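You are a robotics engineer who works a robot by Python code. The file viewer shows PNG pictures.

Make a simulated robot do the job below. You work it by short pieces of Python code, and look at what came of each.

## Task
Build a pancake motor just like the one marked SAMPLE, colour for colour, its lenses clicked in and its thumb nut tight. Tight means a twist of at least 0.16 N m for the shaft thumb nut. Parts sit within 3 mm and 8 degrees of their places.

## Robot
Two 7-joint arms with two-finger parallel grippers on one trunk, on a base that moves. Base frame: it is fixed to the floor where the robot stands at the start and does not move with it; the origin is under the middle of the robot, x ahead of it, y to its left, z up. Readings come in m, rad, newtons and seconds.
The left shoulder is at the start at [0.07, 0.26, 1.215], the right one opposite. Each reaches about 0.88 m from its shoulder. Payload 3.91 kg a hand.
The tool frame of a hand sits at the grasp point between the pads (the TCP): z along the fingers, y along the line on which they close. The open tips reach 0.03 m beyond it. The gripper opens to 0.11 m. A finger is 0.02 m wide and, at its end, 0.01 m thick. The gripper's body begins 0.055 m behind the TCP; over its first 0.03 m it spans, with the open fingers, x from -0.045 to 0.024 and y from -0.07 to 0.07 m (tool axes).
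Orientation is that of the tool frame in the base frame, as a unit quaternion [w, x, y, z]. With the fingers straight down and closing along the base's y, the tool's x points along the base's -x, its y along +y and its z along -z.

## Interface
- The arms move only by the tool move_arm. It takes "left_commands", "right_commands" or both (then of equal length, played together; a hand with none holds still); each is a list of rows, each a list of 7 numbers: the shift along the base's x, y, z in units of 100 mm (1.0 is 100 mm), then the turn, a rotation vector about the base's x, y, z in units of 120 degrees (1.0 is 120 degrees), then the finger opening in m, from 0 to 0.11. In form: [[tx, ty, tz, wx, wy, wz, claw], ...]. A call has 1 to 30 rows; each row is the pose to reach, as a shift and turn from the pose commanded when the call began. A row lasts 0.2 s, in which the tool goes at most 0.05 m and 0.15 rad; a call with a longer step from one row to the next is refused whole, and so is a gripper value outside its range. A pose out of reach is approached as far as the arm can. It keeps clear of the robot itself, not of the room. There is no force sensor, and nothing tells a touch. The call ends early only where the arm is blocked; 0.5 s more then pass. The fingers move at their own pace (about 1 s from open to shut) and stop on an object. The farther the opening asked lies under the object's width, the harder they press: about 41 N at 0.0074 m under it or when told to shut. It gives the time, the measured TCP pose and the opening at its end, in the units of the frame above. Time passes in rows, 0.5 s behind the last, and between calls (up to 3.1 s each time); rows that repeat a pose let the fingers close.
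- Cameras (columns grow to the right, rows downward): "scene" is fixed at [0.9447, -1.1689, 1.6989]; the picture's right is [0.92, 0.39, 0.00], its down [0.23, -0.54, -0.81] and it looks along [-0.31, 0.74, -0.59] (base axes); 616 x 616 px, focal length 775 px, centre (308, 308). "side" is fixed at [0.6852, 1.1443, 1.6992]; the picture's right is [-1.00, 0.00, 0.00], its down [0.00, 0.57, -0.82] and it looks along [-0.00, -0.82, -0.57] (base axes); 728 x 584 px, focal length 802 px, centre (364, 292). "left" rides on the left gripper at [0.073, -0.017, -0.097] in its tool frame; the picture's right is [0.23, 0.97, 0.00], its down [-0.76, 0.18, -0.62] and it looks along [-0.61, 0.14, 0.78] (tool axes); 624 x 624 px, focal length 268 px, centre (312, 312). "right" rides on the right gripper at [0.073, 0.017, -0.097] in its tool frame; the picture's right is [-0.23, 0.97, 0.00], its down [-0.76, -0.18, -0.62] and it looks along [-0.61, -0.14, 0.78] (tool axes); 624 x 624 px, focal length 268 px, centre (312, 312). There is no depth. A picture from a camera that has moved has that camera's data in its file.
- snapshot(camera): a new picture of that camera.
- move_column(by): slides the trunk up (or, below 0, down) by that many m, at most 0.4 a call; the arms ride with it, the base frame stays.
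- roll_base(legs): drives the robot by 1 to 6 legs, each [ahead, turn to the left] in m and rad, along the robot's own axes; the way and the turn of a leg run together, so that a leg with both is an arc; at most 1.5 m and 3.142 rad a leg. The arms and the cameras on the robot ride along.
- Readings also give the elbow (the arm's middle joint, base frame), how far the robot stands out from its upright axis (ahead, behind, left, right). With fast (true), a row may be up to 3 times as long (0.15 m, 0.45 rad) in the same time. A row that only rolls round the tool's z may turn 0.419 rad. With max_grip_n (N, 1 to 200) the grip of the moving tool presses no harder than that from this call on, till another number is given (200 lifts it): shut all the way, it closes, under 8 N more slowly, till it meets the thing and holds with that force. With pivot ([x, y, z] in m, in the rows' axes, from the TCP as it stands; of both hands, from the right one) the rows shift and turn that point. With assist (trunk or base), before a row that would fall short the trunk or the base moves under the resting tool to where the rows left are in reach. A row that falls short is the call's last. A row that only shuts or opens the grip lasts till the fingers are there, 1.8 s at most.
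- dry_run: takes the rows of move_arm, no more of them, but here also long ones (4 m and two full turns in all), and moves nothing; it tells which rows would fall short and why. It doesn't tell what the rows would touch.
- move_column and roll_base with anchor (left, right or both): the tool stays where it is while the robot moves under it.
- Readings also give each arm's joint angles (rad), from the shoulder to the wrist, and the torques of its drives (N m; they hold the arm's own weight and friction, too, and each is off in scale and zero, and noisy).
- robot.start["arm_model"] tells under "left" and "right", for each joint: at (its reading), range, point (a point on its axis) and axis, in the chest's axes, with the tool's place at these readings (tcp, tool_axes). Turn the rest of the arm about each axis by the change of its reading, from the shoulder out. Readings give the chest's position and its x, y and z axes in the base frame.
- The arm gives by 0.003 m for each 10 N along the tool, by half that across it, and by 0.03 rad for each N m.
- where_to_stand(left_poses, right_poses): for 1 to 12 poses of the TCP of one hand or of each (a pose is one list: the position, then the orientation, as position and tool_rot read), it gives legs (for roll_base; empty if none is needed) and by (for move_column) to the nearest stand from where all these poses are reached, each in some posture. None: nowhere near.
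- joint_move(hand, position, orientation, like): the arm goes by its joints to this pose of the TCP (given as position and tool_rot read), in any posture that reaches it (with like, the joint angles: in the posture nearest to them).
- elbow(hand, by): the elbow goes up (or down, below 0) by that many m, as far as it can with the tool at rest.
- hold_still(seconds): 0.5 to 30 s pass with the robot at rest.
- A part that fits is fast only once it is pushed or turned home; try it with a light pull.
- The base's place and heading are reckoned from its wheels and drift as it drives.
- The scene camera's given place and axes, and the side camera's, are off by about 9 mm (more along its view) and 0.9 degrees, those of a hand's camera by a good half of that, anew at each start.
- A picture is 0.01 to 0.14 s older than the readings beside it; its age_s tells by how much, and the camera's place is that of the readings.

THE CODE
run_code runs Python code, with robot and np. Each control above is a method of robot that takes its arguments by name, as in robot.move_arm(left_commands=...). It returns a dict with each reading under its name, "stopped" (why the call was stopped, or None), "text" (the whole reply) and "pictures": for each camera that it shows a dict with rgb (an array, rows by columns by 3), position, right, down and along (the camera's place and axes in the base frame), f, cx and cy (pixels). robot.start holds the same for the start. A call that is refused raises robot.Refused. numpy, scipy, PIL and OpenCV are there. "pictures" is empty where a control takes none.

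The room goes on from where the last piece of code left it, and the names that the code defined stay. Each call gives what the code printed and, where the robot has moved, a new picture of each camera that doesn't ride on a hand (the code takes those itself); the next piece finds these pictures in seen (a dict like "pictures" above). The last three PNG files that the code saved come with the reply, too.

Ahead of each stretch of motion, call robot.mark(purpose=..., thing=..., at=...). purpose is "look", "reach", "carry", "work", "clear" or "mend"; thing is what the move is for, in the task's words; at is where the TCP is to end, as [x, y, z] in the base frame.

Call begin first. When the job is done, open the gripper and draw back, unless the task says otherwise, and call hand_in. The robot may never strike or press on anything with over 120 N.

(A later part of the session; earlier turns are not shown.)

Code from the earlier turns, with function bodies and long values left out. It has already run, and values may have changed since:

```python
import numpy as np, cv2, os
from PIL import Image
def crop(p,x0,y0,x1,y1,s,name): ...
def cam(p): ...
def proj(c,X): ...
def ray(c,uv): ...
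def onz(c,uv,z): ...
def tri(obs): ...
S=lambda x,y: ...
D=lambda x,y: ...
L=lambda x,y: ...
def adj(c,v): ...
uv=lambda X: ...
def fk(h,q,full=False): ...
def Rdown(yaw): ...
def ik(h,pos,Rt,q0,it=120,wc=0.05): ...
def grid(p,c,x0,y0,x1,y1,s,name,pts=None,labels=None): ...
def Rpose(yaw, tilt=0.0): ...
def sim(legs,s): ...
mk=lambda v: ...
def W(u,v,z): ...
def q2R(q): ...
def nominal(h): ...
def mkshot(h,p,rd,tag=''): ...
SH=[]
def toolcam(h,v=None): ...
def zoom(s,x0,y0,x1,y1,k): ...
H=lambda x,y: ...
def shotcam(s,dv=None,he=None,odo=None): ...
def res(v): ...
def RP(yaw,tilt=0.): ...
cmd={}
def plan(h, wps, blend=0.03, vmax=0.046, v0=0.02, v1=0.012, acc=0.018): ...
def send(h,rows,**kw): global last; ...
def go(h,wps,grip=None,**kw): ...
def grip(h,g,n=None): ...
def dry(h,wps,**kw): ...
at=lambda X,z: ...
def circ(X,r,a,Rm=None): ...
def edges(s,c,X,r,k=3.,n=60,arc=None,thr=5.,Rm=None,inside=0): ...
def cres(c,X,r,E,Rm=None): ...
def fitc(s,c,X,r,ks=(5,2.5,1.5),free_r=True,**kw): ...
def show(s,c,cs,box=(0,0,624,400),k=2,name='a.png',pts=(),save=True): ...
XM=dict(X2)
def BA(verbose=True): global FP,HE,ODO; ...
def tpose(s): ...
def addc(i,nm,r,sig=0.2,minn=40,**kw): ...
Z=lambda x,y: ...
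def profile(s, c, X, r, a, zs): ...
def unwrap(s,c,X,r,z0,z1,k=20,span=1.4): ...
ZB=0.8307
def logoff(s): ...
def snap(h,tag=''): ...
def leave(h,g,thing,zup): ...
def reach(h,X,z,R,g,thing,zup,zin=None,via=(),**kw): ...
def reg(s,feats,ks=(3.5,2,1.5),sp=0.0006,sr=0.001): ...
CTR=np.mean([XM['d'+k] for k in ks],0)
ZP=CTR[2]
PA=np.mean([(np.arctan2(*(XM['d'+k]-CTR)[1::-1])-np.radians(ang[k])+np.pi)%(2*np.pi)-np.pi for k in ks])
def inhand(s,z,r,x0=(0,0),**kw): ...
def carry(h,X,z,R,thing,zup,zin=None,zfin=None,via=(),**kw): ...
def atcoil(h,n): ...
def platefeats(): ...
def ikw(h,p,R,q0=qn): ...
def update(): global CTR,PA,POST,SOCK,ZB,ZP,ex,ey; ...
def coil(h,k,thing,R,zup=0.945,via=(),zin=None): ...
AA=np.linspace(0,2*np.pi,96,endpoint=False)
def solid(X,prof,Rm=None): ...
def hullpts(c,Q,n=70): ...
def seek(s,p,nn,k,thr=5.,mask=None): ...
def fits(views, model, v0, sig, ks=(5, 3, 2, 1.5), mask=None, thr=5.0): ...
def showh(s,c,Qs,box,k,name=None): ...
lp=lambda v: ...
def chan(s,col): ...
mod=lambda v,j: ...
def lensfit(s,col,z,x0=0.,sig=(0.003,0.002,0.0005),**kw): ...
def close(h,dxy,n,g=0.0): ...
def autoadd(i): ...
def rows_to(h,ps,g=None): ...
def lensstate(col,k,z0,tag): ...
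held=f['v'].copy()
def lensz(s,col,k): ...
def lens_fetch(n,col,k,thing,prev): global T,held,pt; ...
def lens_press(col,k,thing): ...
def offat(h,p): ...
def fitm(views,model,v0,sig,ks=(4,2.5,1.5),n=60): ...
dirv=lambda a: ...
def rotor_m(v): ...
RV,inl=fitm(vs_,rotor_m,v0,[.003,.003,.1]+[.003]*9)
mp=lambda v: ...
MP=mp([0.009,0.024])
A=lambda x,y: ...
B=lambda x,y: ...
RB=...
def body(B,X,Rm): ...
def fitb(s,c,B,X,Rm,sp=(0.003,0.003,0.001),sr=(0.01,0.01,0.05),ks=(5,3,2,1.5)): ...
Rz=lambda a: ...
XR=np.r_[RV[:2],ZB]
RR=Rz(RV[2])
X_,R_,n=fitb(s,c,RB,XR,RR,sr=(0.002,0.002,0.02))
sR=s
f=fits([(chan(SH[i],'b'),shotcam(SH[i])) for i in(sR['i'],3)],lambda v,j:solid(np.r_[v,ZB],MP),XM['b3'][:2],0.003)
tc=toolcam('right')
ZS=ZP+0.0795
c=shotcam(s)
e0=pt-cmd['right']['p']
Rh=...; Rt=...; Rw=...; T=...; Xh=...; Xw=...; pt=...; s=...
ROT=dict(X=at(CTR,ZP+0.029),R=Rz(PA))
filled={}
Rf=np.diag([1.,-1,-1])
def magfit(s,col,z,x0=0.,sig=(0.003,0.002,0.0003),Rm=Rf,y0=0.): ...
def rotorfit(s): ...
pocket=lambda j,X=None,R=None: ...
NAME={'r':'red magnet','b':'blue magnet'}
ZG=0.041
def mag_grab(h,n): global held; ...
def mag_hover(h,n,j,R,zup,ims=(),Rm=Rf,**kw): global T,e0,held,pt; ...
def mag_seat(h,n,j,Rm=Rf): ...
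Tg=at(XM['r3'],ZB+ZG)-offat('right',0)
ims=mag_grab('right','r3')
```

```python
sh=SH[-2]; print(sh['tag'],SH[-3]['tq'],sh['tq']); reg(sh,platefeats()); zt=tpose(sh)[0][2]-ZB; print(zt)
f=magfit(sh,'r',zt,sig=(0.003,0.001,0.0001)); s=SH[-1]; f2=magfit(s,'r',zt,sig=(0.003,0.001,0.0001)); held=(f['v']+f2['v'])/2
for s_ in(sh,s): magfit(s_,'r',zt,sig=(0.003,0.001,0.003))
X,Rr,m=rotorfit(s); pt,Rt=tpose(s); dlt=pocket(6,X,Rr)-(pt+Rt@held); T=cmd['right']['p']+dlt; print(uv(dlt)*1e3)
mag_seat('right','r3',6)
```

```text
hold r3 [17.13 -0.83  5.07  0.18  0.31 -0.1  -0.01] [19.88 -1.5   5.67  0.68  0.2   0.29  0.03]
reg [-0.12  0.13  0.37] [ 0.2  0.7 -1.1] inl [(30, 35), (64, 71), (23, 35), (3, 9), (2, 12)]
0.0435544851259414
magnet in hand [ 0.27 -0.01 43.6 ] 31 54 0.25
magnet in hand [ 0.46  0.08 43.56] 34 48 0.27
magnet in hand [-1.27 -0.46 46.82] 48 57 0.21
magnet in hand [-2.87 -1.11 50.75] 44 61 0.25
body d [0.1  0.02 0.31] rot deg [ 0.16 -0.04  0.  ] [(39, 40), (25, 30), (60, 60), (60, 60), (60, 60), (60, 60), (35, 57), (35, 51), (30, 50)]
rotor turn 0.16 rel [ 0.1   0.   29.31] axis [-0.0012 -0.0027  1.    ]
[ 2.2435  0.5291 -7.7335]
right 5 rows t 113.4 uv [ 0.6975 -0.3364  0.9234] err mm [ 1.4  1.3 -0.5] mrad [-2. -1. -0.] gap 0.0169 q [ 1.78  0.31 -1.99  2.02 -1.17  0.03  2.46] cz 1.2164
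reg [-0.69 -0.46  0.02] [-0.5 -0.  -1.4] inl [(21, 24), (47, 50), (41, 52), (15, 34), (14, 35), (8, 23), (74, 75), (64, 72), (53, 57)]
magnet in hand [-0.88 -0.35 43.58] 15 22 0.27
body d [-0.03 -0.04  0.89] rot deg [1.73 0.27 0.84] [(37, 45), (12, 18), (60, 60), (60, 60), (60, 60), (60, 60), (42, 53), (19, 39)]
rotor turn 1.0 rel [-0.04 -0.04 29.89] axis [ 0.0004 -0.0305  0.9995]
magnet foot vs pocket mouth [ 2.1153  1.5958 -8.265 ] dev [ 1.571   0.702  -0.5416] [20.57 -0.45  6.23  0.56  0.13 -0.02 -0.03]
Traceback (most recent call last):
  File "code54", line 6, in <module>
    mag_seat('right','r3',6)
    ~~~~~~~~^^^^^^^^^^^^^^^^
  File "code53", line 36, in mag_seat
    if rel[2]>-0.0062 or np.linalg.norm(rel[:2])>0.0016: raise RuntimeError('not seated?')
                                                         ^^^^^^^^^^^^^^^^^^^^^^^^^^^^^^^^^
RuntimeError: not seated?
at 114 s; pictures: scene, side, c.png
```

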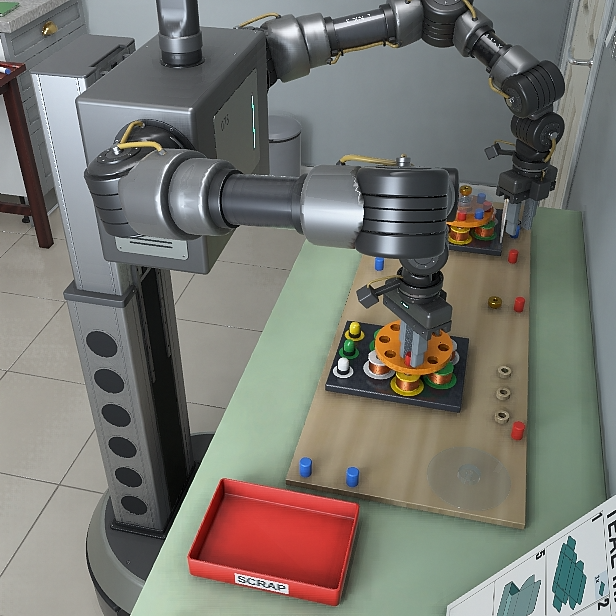

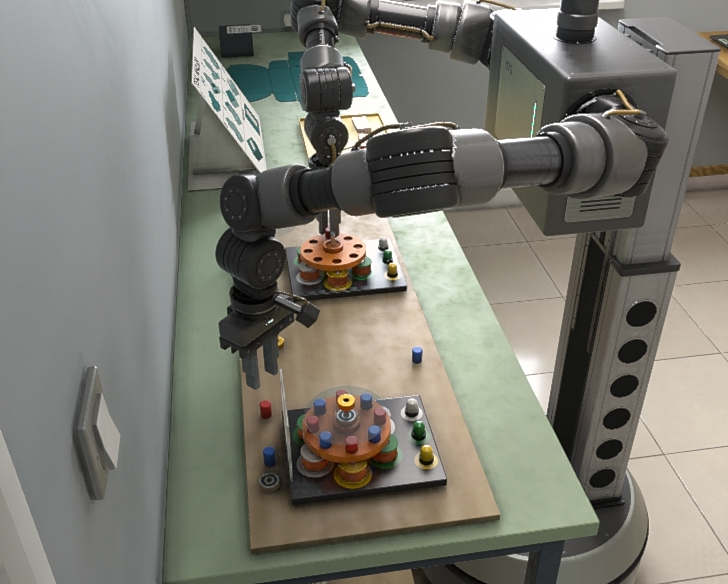

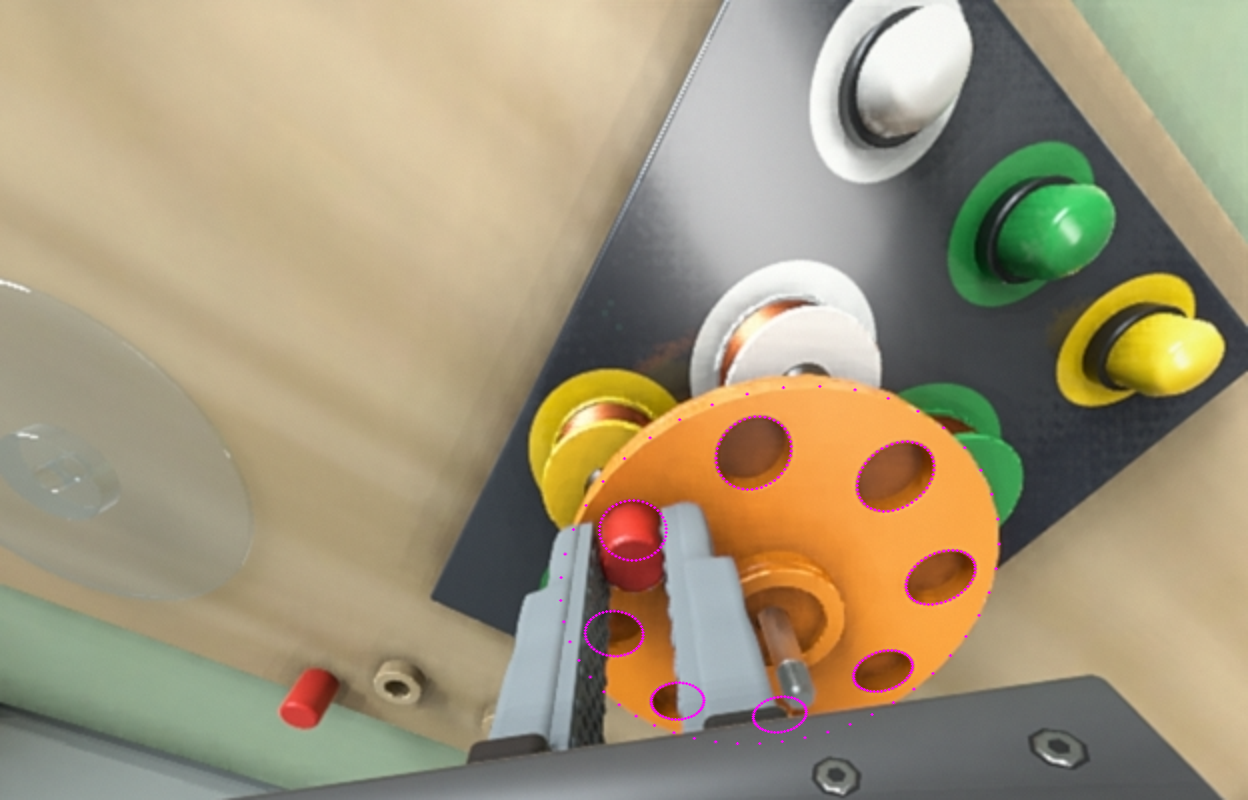

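```python
s=SH[-1]; s2=snap('right','seat r3 b')
Image.fromarray(np.hstack([zoom(SH[-3],270,215,370,315,6),zoom(s,270,215,370,315,6),zoom(s2,270,215,370,315,6)])).save('a.png')
Image.fromarray(np.hstack([zoom(dict(rgb=seen['scene']['rgb']),375,325,455,395,9),zoom(dict(rgb=seen['side']['rgb']),295,215,375,285,9)])).save('b.png')
```

```text
at 114 s; pictures: a.png, b.png
```

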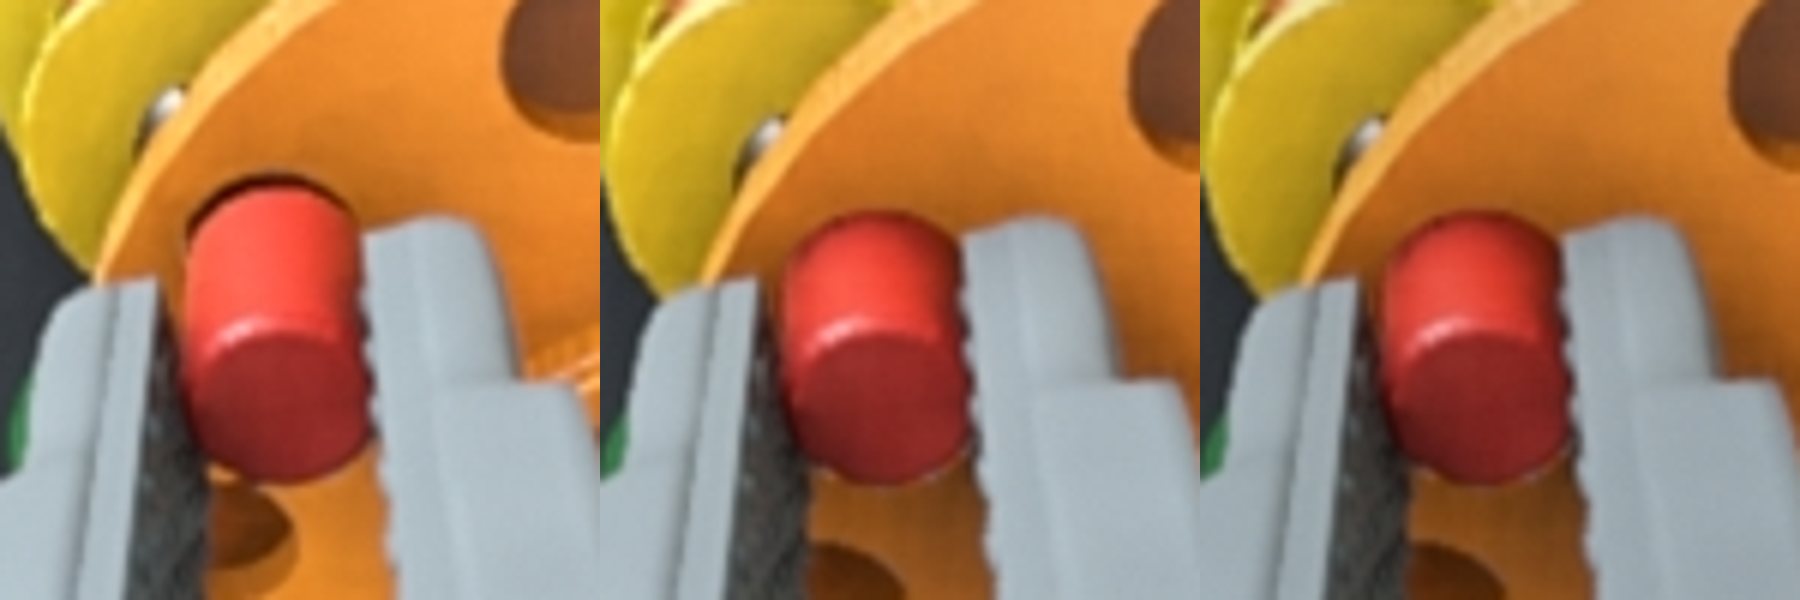

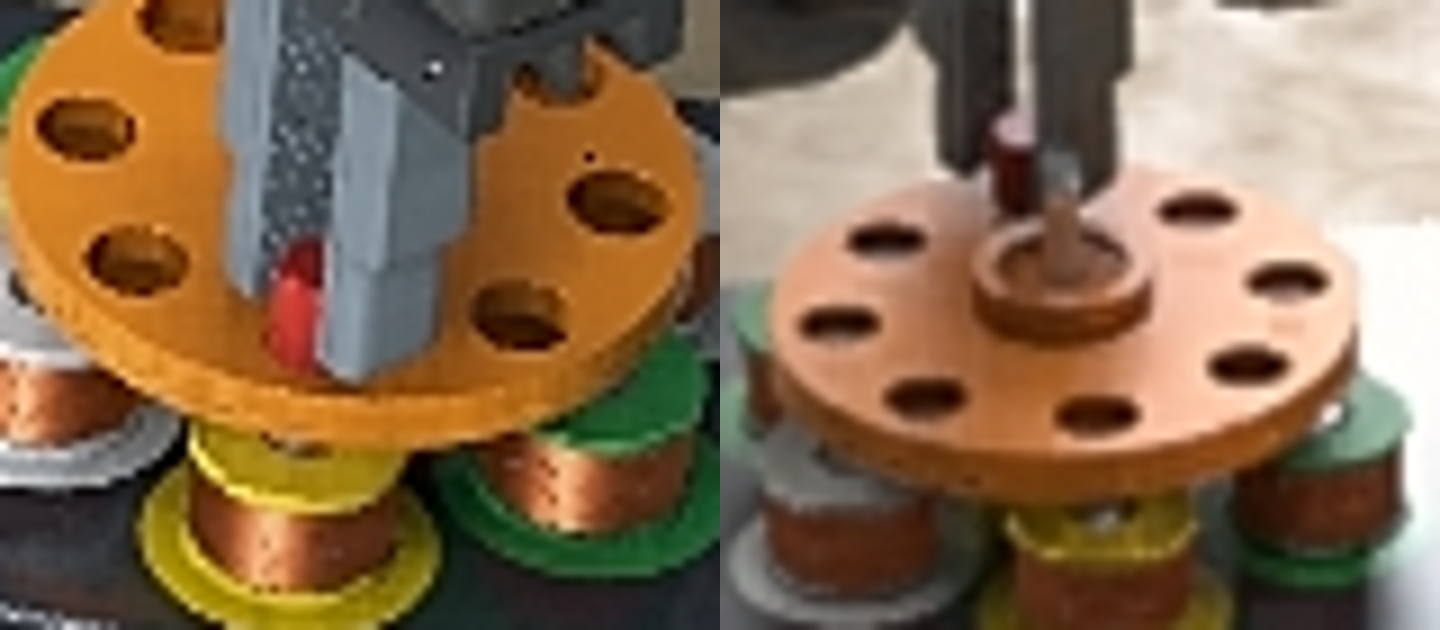

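```python
def topfit(s,col,Rm=Rf):
    tc=toolcam(s['h']); f=fits([(chan(s,col),tc)],lambda v,j:solid(v,MP,Rm),held,(0.002,0.0003,0.00005),ks=(3,2,1.5),mask=lambda p,n:n[1]>0.2); return f['v']-held,f['n']
def mag_seat(h,n,j,Rm=Rf):
    z0=cmd[h]['p'][2]-T[2]; d0,_=topfit(SH[-1],n[0],Rm)
    send(h,rows_to(h,[T+[0,0,z] for z in(min(0.003,z0*0.6),0.0005,-0.002,-0.005,-0.0076)]))
    s=snap(h,'seat '+n); filled[j]=n; reg(s,platefeats()); d1,m1=topfit(s,n[0],Rm); X,Rr,m=rotorfit(s); pt,Rt=tpose(s)
    rel=pt+Rt@held-pocket(j,X,Rr); print('magnet foot vs pocket mouth',uv(rel)*1e3,'slip',(d1-d0)*1e3,m1,'dev',uv(pt-cmd[h]['p']-e0)*1e3,s['tq'])
    show(s,shotcam(s),[(a,b,Rr) for a,b,_ in body(RB[:9],X,Rr)],name='c.png')
    if rel[2]>-0.006 or np.linalg.norm(rel[:2])>0.0018 or np.abs(d1-d0).max()>0.001: raise RuntimeError('not seated?')
print(topfit(SH[-4],'r'),topfit(SH[-3],'r'),topfit(SH[-1],'r'))
leave('right',0.026,'red magnet',0.97)
reach('right',XM['r4'],ZB+ZG,RP(45),0.03,'red magnet',0.965,0.94)
ims=mag_grab('right','r4')
mag_hover('right','r4',2,RP(45),0.98,ims,blend=[0.06,0.025])
```

```text
(array([0.0006, 0.0002, 0.    ]), 19) (array([0.0001, 0.0005, 0.    ]), 14) (array([ 0.0013, -0.    ,  0.    ]), 10)
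right 1 rows t 114.3 uv [ 0.6975 -0.3364  0.9234] err mm [-0.3  0.  -0.4] mrad [-1. -3. -0.] gap 0.0257 q [ 1.78  0.31 -1.99  2.02 -1.17  0.03  2.46] cz 1.2164
right 8 rows t 116.4 uv [ 0.8743 -0.4057  0.8726] err mm [-1.5 -0.5  0.5] mrad [-2. -1. -0.] gap 0.0297 q [ 1.69  0.24 -2.19  1.21 -1.04  0.3   1.8 ] cz 1.2126
magnet in hand [-2.6  -0.78 41.88] 50 67 0.3
right 2 rows t 117.6 uv [ 0.8761 -0.4039  0.8726] err mm [-1.2 -0.6 -0.5] mrad [-2. -1. -0.] gap 0.0168 q [ 1.68  0.23 -2.19  1.19 -1.04  0.31  1.8 ] cz 1.2126
magnet in hand [ 0.4  -0.12 41.05] 34 56 0.28
right 10 rows t 120.1 uv [ 0.6955 -0.2386  0.9352] err mm [-0.5 -1.3 -0.7] mrad [-2. -1. -0.] gap 0.0167 q [ 1.78  0.07 -1.92  1.86 -1.2   0.11  2.57] cz 1.2151
reg [ 0.45  0.3  -0.04] [-0.5 -0.6 -2.3] inl [(34, 42), (26, 33), (16, 27), (8, 29), (11, 27), (18, 33), (80, 80), (29, 29)]
magnet in hand [ 0.46 -0.17 41.08] 43 56 0.21
body d [-0.17  0.15  0.36] rot deg [ 0.19  0.03 -0.04] [(60, 60), (31, 40), (30, 47), (60, 60), (57, 60), (59, 60), (60, 60), (32, 50)]
rotor turn 0.96 rel [-0.14  0.17 29.36] axis [-0.     -0.0033  1.    ]
delta [ 0.2904  0.8605 -4.5548] [21.76  0.85  6.29  0.02 -0.02  0.   -0.01]
at 120 s; pictures: scene, side, b.png, a.png
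```

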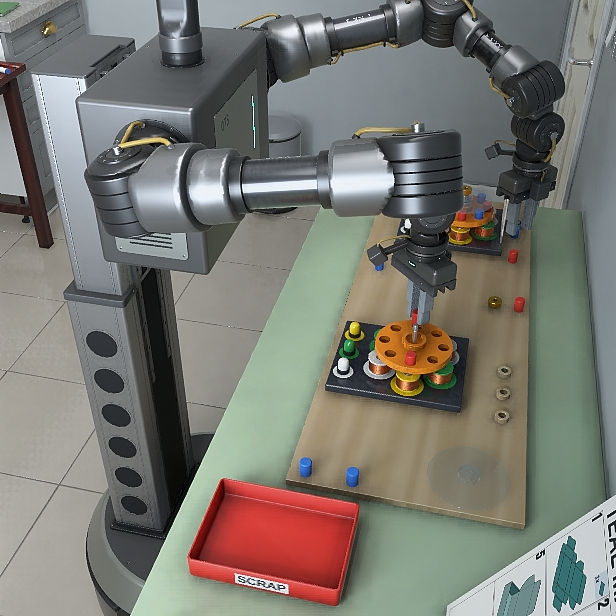

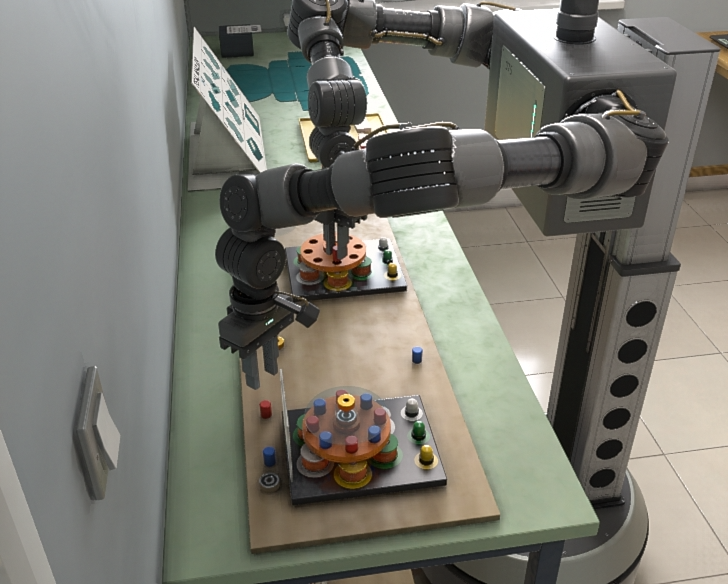

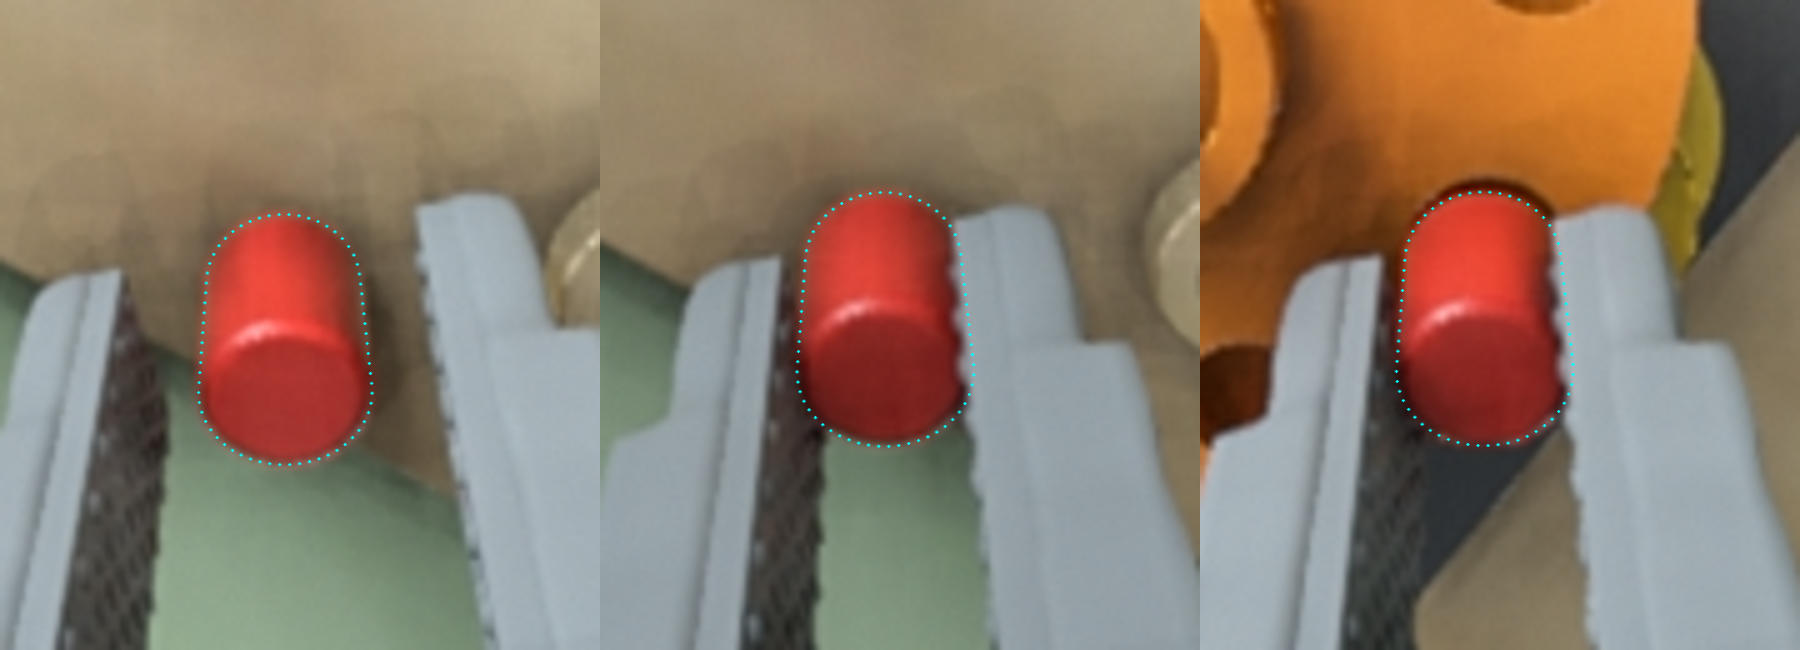

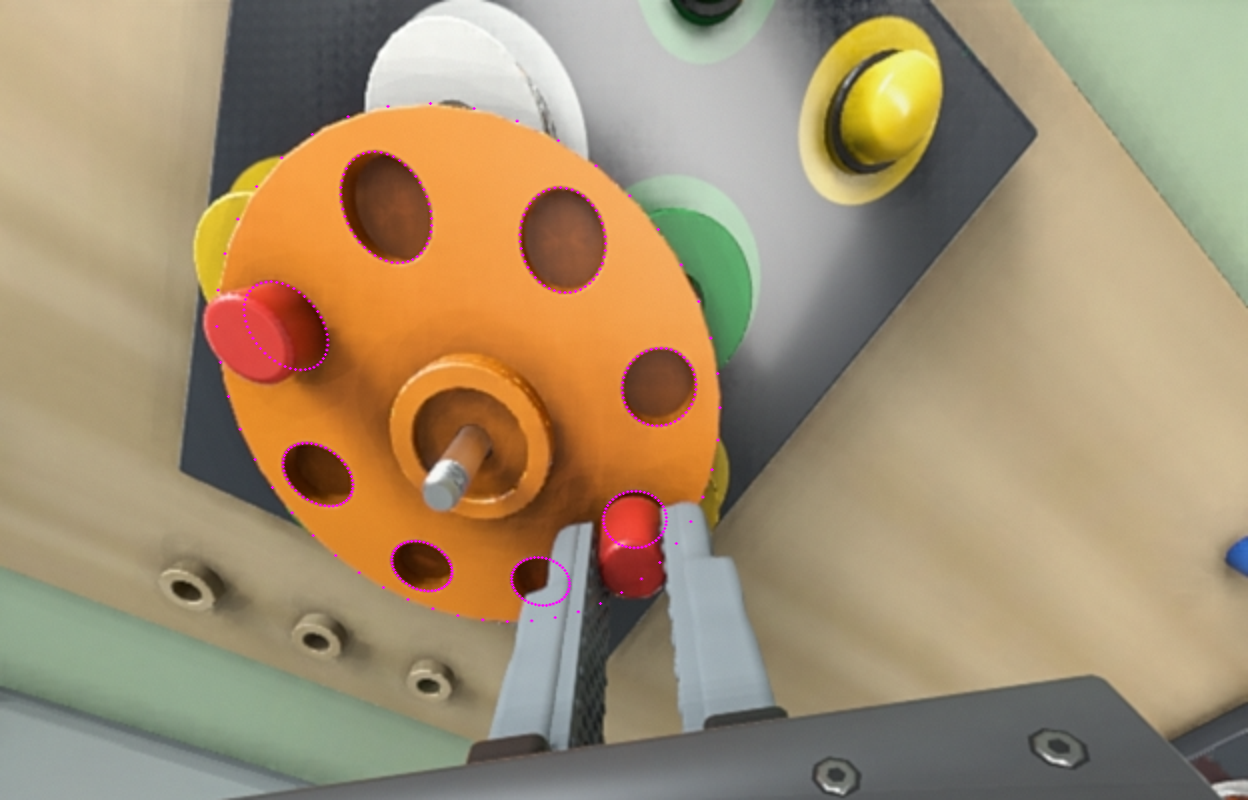

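```python
def mag_seat(h,n,j,Rm=Rf):
    z0=cmd[h]['p'][2]-T[2]; s0=SH[-1]
    send(h,rows_to(h,[T+[0,0,z] for z in(min(0.003,z0*0.6),0.0005,-0.002,-0.005,-0.0076)]))
    s=snap(h,'seat '+n); filled[j]=n; reg(s,platefeats()); X,Rr,m=rotorfit(s); pt,Rt=tpose(s)
    rel=pt+Rt@held-pocket(j,X,Rr); print('magnet foot vs pocket mouth',uv(rel)*1e3,'dev',uv(pt-cmd[h]['p']-e0)*1e3,s['tq'])
    tc=toolcam(h); Image.fromarray(np.hstack([showh(x,tc,[solid(held,MP,Rm)],(260,210,380,340),5) for x in(s0,s)])).save('c.png')
    if rel[2]>-0.006 or np.linalg.norm(rel[:2])>0.0018: raise RuntimeError('not seated?')
mag_seat('right','r4',2)
```

```text
right 5 rows t 121.5 uv [ 0.6958 -0.2378  0.923 ] err mm [ 0.6 -0.3  0.3] mrad [-2. -1. -0.] gap 0.0167 q [ 1.75  0.06 -1.93  1.84 -1.19  0.09  2.56] cz 1.2151
reg [-0.62 -0.25 -0.34] [-0.5 -0.4 -2.2] inl [(33, 42), (16, 19), (15, 27), (10, 23), (4, 21), (21, 27), (61, 63), (21, 21)]
body d [-0.17 -0.02  0.43] rot deg [0.27 0.01 0.5 ] [(59, 60), (35, 41), (59, 60), (56, 60), (53, 60), (60, 60), (28, 50)]
rotor turn 1.46 rel [-0.17  0.   29.43] axis [-0.0005 -0.0047  1.    ]
magnet foot vs pocket mouth [ 1.1208  0.3387 -7.1915] dev [0.6455 0.1114 0.554 ] [20.57  0.11  7.27 -0.26  0.04 -0.09 -0.1 ]
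at 121 s; pictures: scene, side, c.png
```

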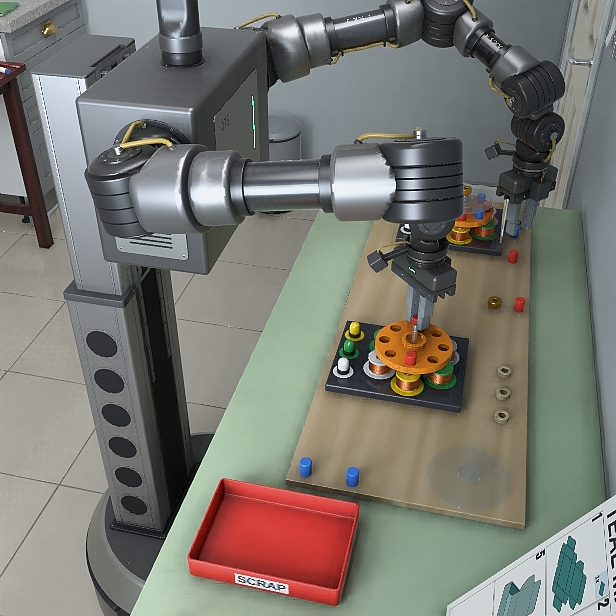

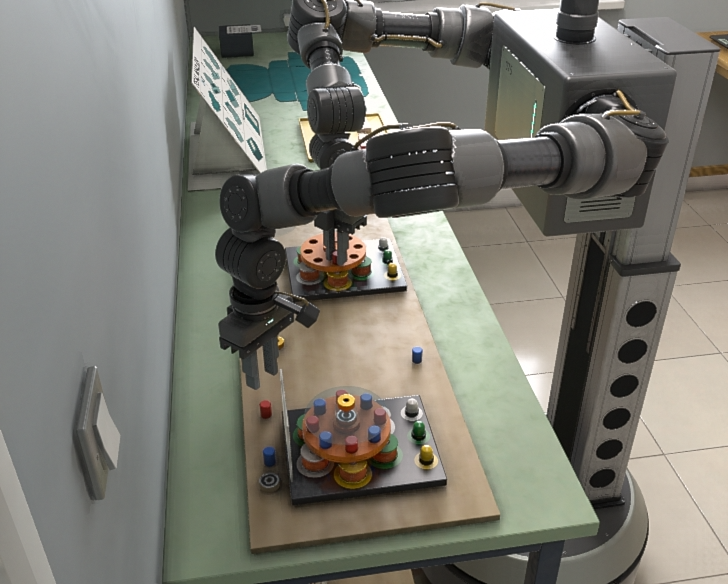

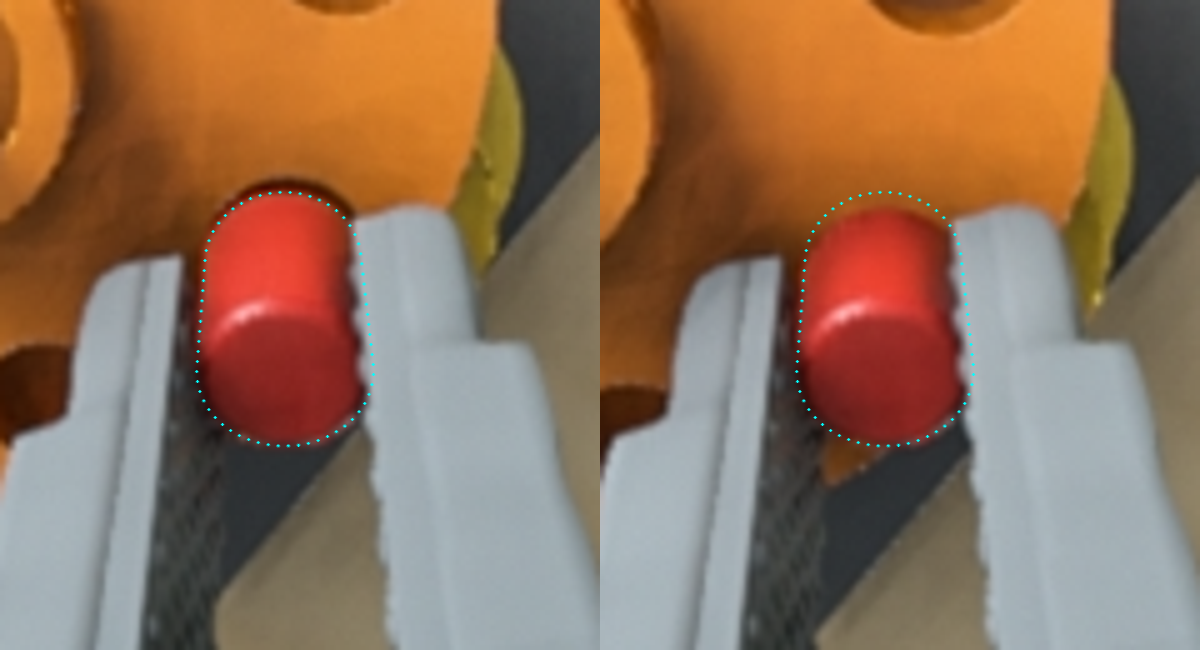

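```python
ims=[]
for s in SH[-2:]:
    c=shotcam(s); X,Rr,m=rotorfit(s); pt,Rt=tpose(s); ft=pt+Rt@held; pk=pocket(2,X,Rr)
    ims.append(show(s,c,[(pk,RV[5]),(pocket(1,X,Rr),RV[5])],(255,235,345,310),10,save=False,pts=list(proj(c,circ(at(ft,max(ft[2],pk[2])),0.009,AA[::2])))+list(proj(c,circ(at(ft,ft[2]+0.024),0.0082,AA[::2])))))
Image.fromarray(np.hstack(ims)).save('a.png')
```

```text
body d [-0.18  0.16  0.39] rot deg [ 0.22  0.04 -0.5 ] [(60, 60), (31, 40), (60, 60), (57, 60), (59, 60), (60, 60), (31, 50)]
rotor turn 0.96 rel [-0.15  0.18 29.39] axis [ 0.    -0.004  1.   ]
body d [-0.17 -0.02  0.43] rot deg [0.27 0.01 0.5 ] [(59, 60), (35, 41), (59, 60), (56, 60), (53, 60), (60, 60), (28, 50)]
rotor turn 1.46 rel [-0.17  0.   29.43] axis [-0.0005 -0.0047  1.    ]
at 121 s; pictures: a.png
```

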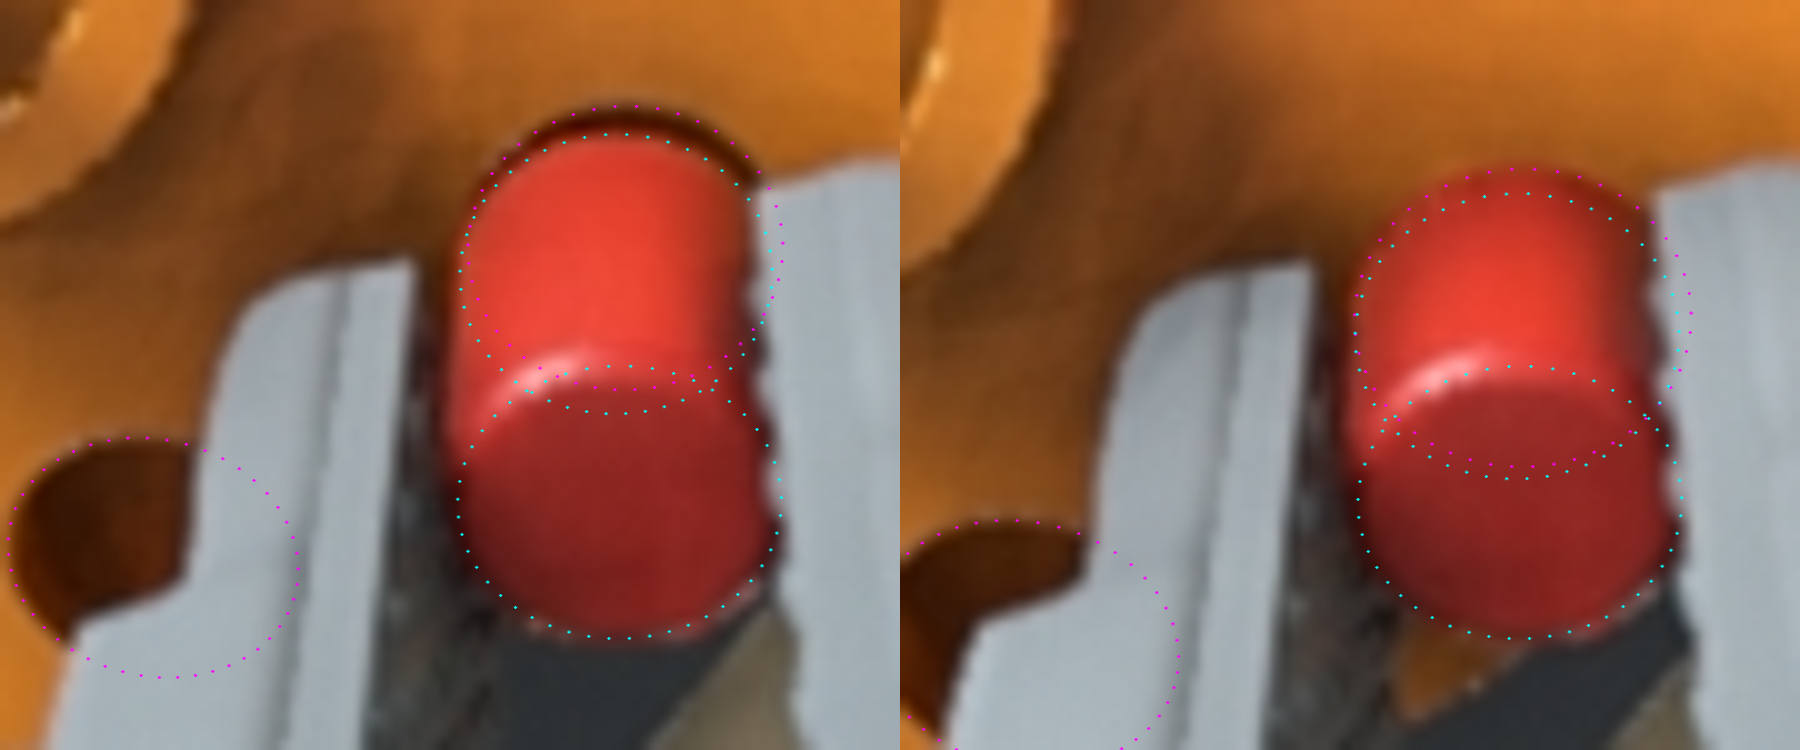

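```python
mp=lambda v:[(v[0]-v[2],0),(v[0]-.29*v[2],.29*v[2]),(v[0],v[2]),(v[0],v[1]-v[2]),(v[0]-.29*v[2],v[1]-.29*v[2]),(v[0]-v[2],v[1])]
ms=[(29,'r3'),(29,'r4'),(27,'r3'),(28,'r3'),(41,'r3'),(9,'r3'),(10,'r3'),(9,'r4'),(46,'r3'),(48,'r3'),(48,'r4')]
print([(s['i'],s['tag']) for s in SH[44:]])
f=fits([(chan(SH[i],'r'),shotcam(SH[i])) for i,n in ms],lambda v,j:solid(np.r_[v[3:5] if ms[j][1]=='r3' else v[5:7],v[7]],mp(v)),np.r_[0.009,0.024,0.0015,XM['r3'][:2],XM['r4'][:2],ZB],0.003); print(f,f['v'][7]-ZB,f['v'][:3]*1e3)
MP=mp(f['v']); 
for s in [x for x in SH[-4:-1]]:
    magfit(s,'r',held[2],sig=(0.003,0.001,0.0001)); magfit(s,'r',held[2],sig=(0.003,0.001,0.003))
showh(SH[29],shotcam(SH[29]),[solid(np.r_[f['v'][3:5],f['v'][7]],MP)],(495,65,610,155),9,'a.png');
```

```text
[(44, 'pre rotor'), (45, 'hold rotor'), (46, 'hover rotor'), (47, 'enter rotor'), (48, 'seat rotor'), (49, 'down r3'), (50, 'hold r3'), (51, 'hover r3'), (52, 'seat r3'), (53, 'seat r3 b'), (54, 'down r4'), (55, 'hold r4'), (56, 'hover r4'), (57, 'seat r4')]
{'v': array([ 0.0087,  0.0234,  0.0008,  0.7982, -0.285 ,  0.9259, -0.2682,  0.8326]), 'n': 643, 'N': 743, 'rms': 0.26949764639622314} 0.0010905013218158732 [ 8.7183 23.3599  0.8086]
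magnet in hand [-1.86 -0.76 41.01] 57 67 0.29
magnet in hand [-0.93 -0.49 39.38] 62 67 0.2
magnet in hand [ 0.83 -0.29 41.03] 47 65 0.3
magnet in hand [ 1.66 -0.04 39.41] 49 62 0.18
magnet in hand [ 1.03 -0.21 41.04] 35 57 0.21
magnet in hand [ 2.67  0.26 37.47] 48 56 0.24
at 121 s; pictures: a.png
```

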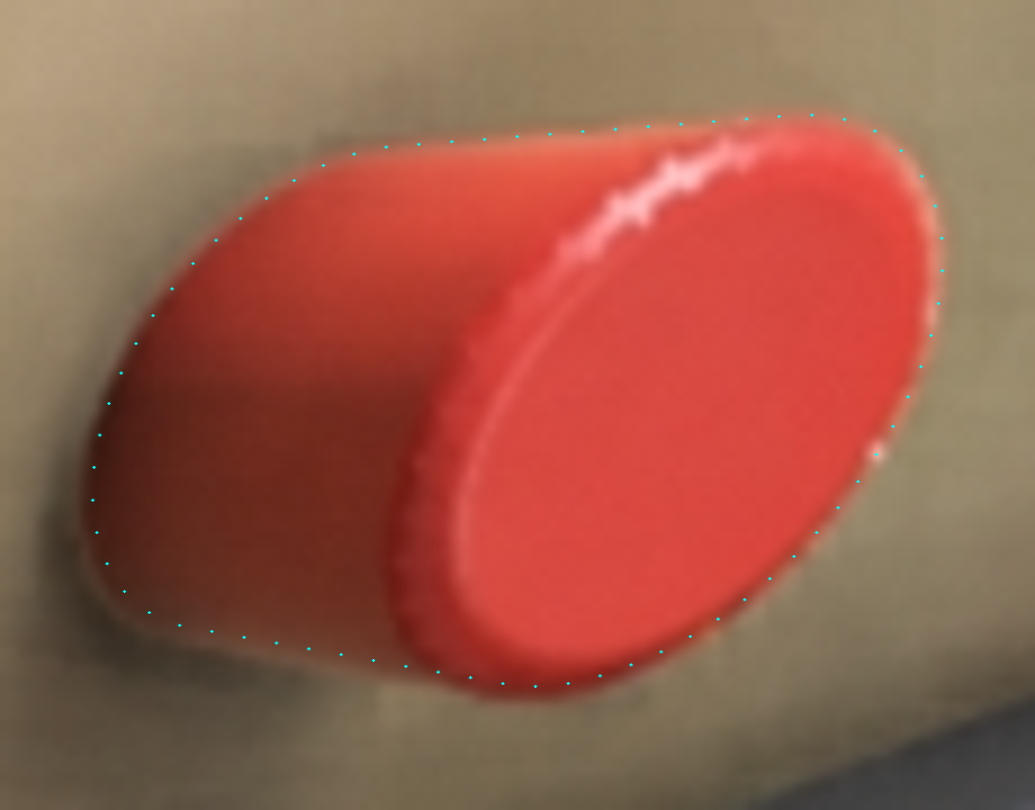

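```python
MP=[(r_,z_+0.0011) for r_,z_ in MP]
print('tray',uv(tri([(shotcam(SH[4]),(222,479)),(shotcam(SH[3]),H(851,0))])),uv(tri([(shotcam(SH[4]),(359,502)),(shotcam(SH[3]),H(842,400))])),uv(XM['b3']),uv(XM['b4']))
dry('right',[(at(cmd['right']['p'],0.975),None,None),(at(XM['b3'],0.93),RP(55),None),(at(XM['b3'],0.872),None,None)])
```

```text
tray [ 0.471  -0.6104  0.8527] [ 0.6659 -0.6104  0.8587] [ 0.578  -0.5532  0.8549] [ 0.6466 -0.5561  0.8548]
every row is in reach
at 121 s; pictures: scene, side
```

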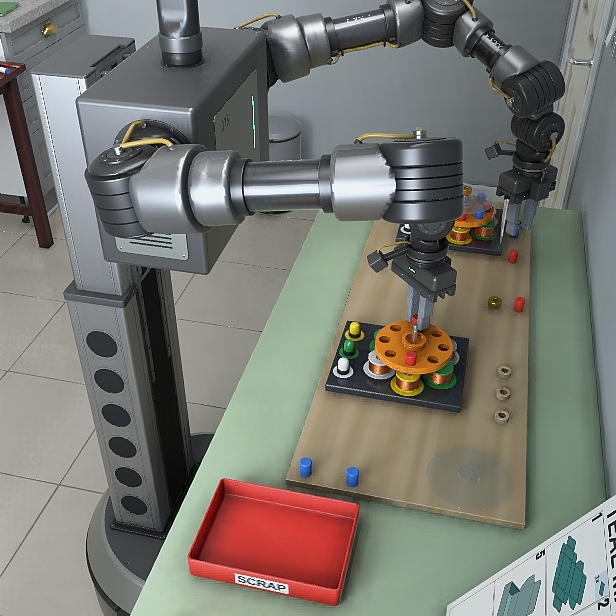

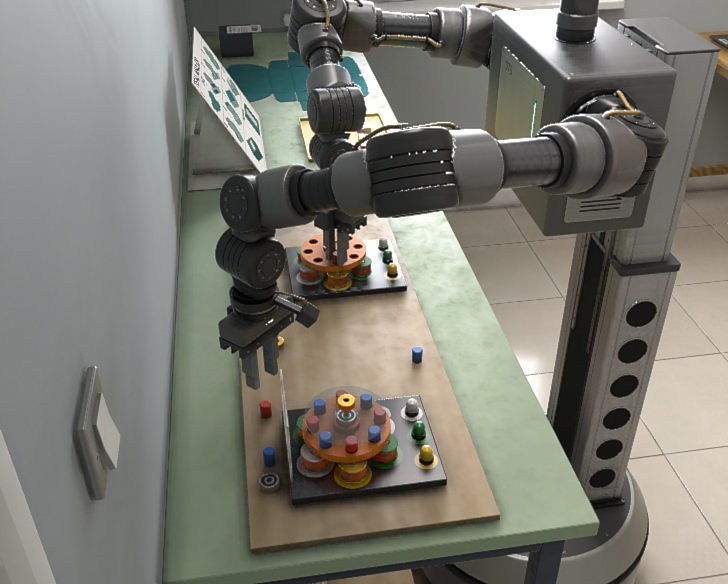

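```python
leave('right',0.026,'red magnet',0.98)
reach('right',XM['b4'],ZB+ZG,RP(45),0.03,'blue magnet',0.985,0.94,blend=[0.03,0.04])
ims=mag_grab('right','b4')
mag_hover('right','b4',7,RP(45),0.94,ims,zin=0.97,blend=[0.05,0.025])
```

```text
right 1 rows t 122.0 uv [ 0.6958 -0.2378  0.923 ] err mm [ 0.9 -0.1 -0.2] mrad [-4.  1. -0.] gap 0.0256 q [ 1.75  0.06 -1.93  1.84 -1.19  0.09  2.55] cz 1.2151
right 12 rows t 124.9 uv [ 0.6465 -0.5559  0.8726] err mm [-1.5  0.5 -0.8] mrad [-3.  1. -0.] gap 0.0298 q [ 1.7   0.94 -2.11  2.18 -1.17 -0.18  1.98] cz 1.2164
magnet in hand [ 1.13 -1.43 40.11] 57 61 0.21
right 2 rows t 126.0 uv [ 0.6475 -0.5569  0.8726] err mm [ 1.1  1.2 -0.9] mrad [ 0.  0. -0.] gap 0.0173 q [ 1.7   0.94 -2.11  2.18 -1.17 -0.17  1.97] cz 1.2164
magnet in hand [ 1.9   0.08 40.32] 48 54 0.19
right 9 rows t 128.3 uv [ 0.7329 -0.3203  0.9345] err mm [-1.1  0.3  1.2] mrad [ 0.  0. -0.] gap 0.0168 q [ 1.78  0.27 -1.94  1.86 -1.21  0.11  2.36] cz 1.2144
reg [-0.23  0.07 -0.39] [-0.3 -0.2 -2. ] inl [(12, 18), (34, 38), (42, 47), (27, 40), (8, 20), (10, 22), (55, 56), (40, 41)]
magnet in hand [ 2.21  0.16 40.3 ] 38 55 0.27
body d [-0.06 -0.2   0.61] rot deg [ 0.01 -0.07  0.05] [(2, 7), (60, 60), (60, 60), (60, 60), (57, 60), (35, 50), (32, 50)]
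rotor turn 1.51 rel [-0.09 -0.19 29.61] axis [-0.0012  0.0001  1.    ]
delta [ 1.0502 -0.8442 -5.9332] [22.36  0.37  7.09 -0.17  0.07 -0.05  0.01]
at 128 s; pictures: scene, side, b.png, a.png
```

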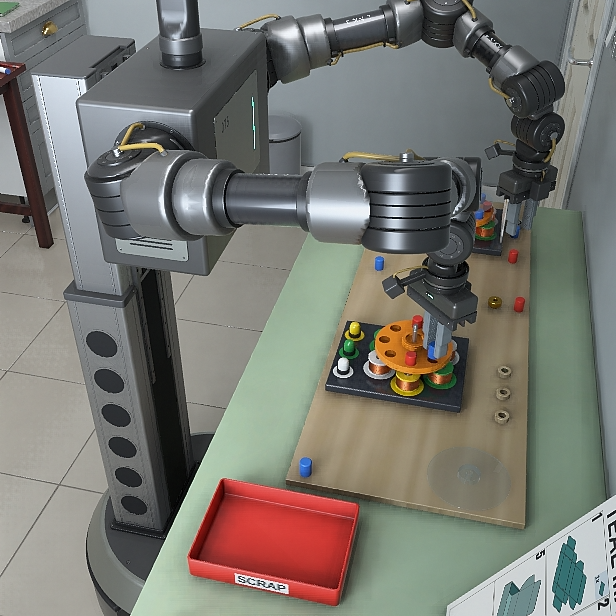

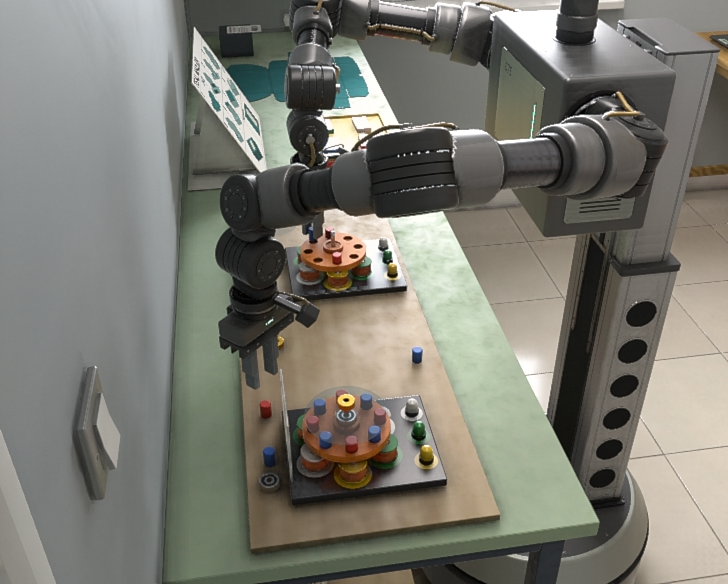

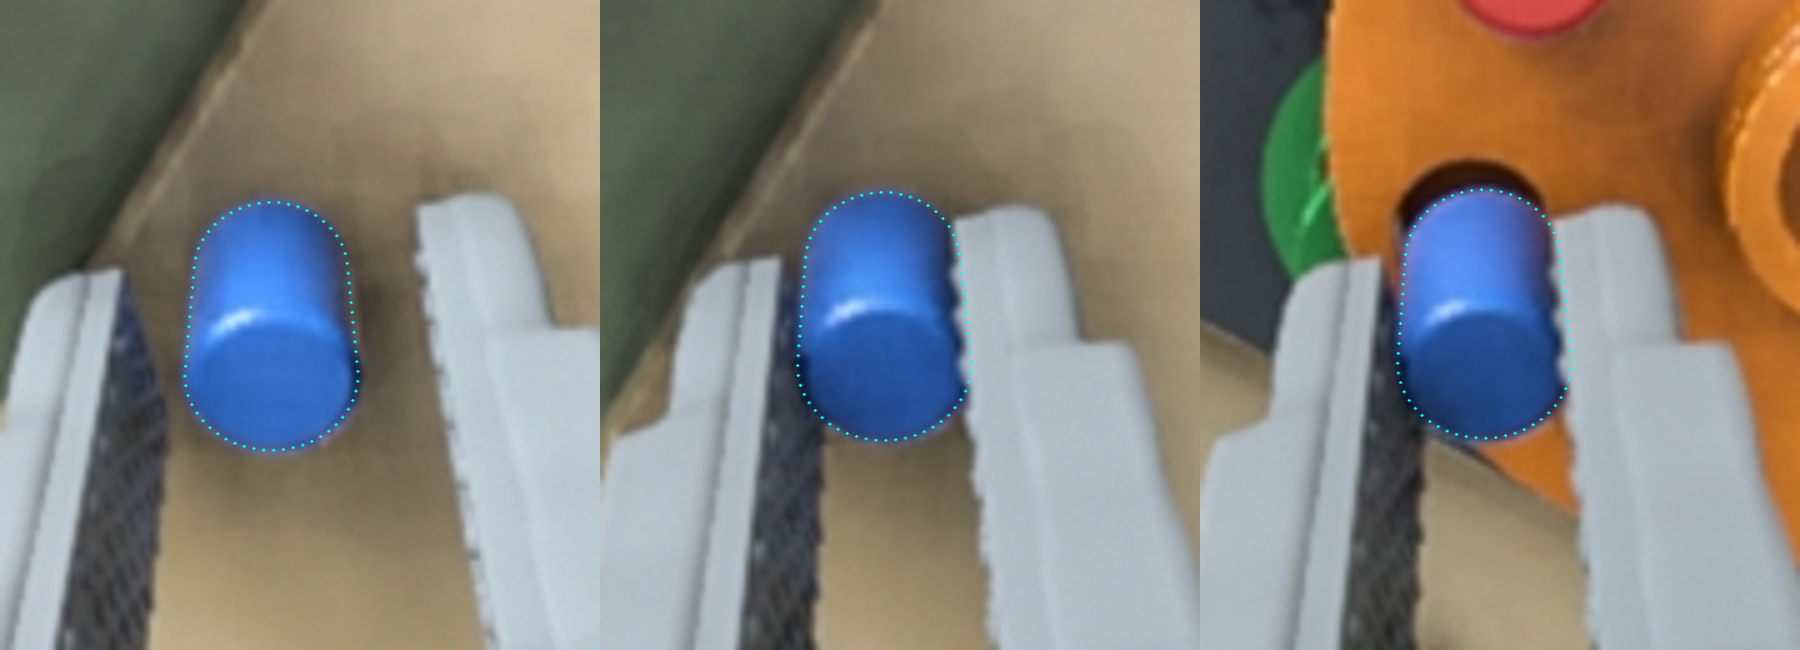

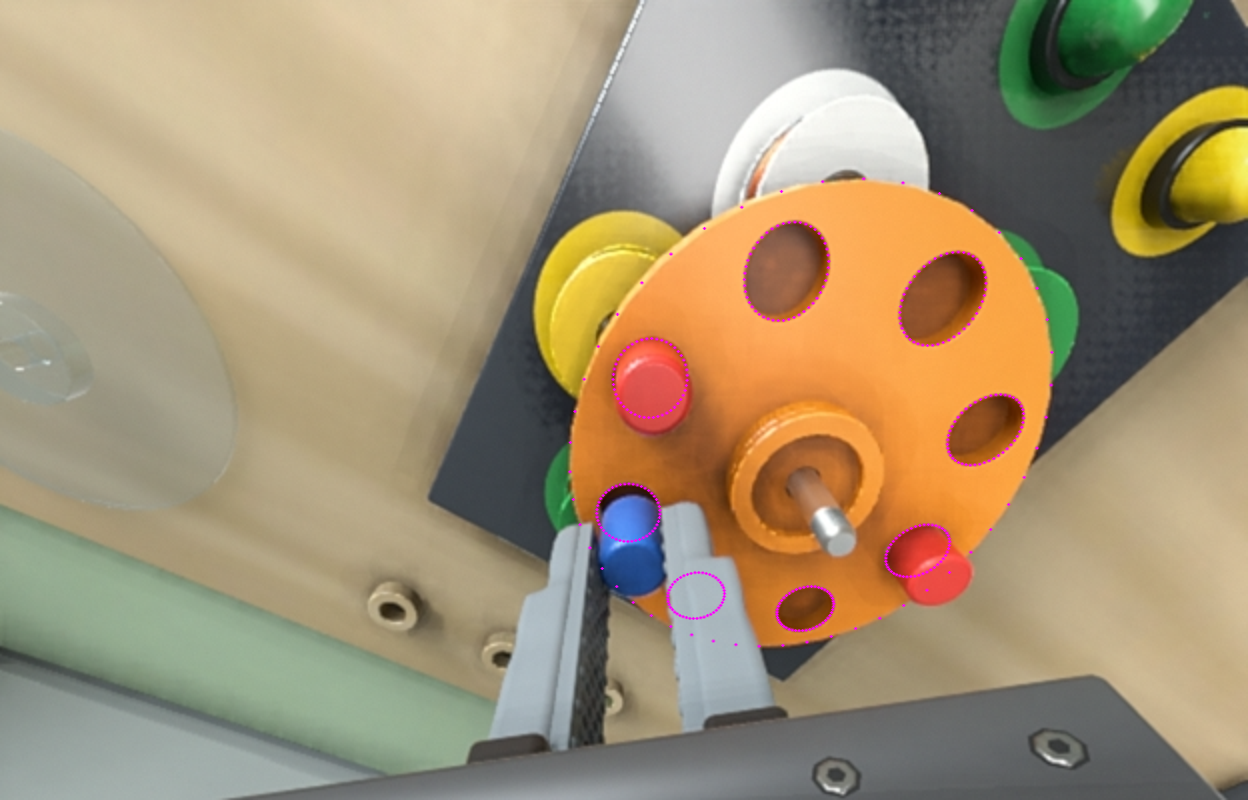

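```python
mag_seat('right','b4',7)
```

```text
right 5 rows t 129.6 uv [ 0.7339 -0.3212  0.921 ] err mm [-1.4  0.3  0.3] mrad [-3.  1. -0.] gap 0.0168 q [ 1.76  0.27 -1.96  1.85 -1.2   0.08  2.35] cz 1.2144
reg [ 0.19  0.52 -0.21] [-0.4 -0.1 -1.9] inl [(10, 17), (30, 40), (45, 49), (22, 32), (6, 18), (12, 30), (41, 41), (37, 38)]
body d [ 0.19 -0.41  0.44] rot deg [-0.07  0.05  1.23] [(0, 0), (60, 60), (59, 60), (58, 60), (52, 60), (31, 48)]
rotor turn 2.74 rel [ 0.12 -0.44 29.44] axis [0.001 0.001 1.   ]
magnet foot vs pocket mouth [-0.9146 -0.3447 -7.8628] dev [ 0.145   0.2421 -0.4896] [21.    0.13  7.61  0.12  0.03  0.14 -0.05]
at 130 s; pictures: scene, side, c.png
```

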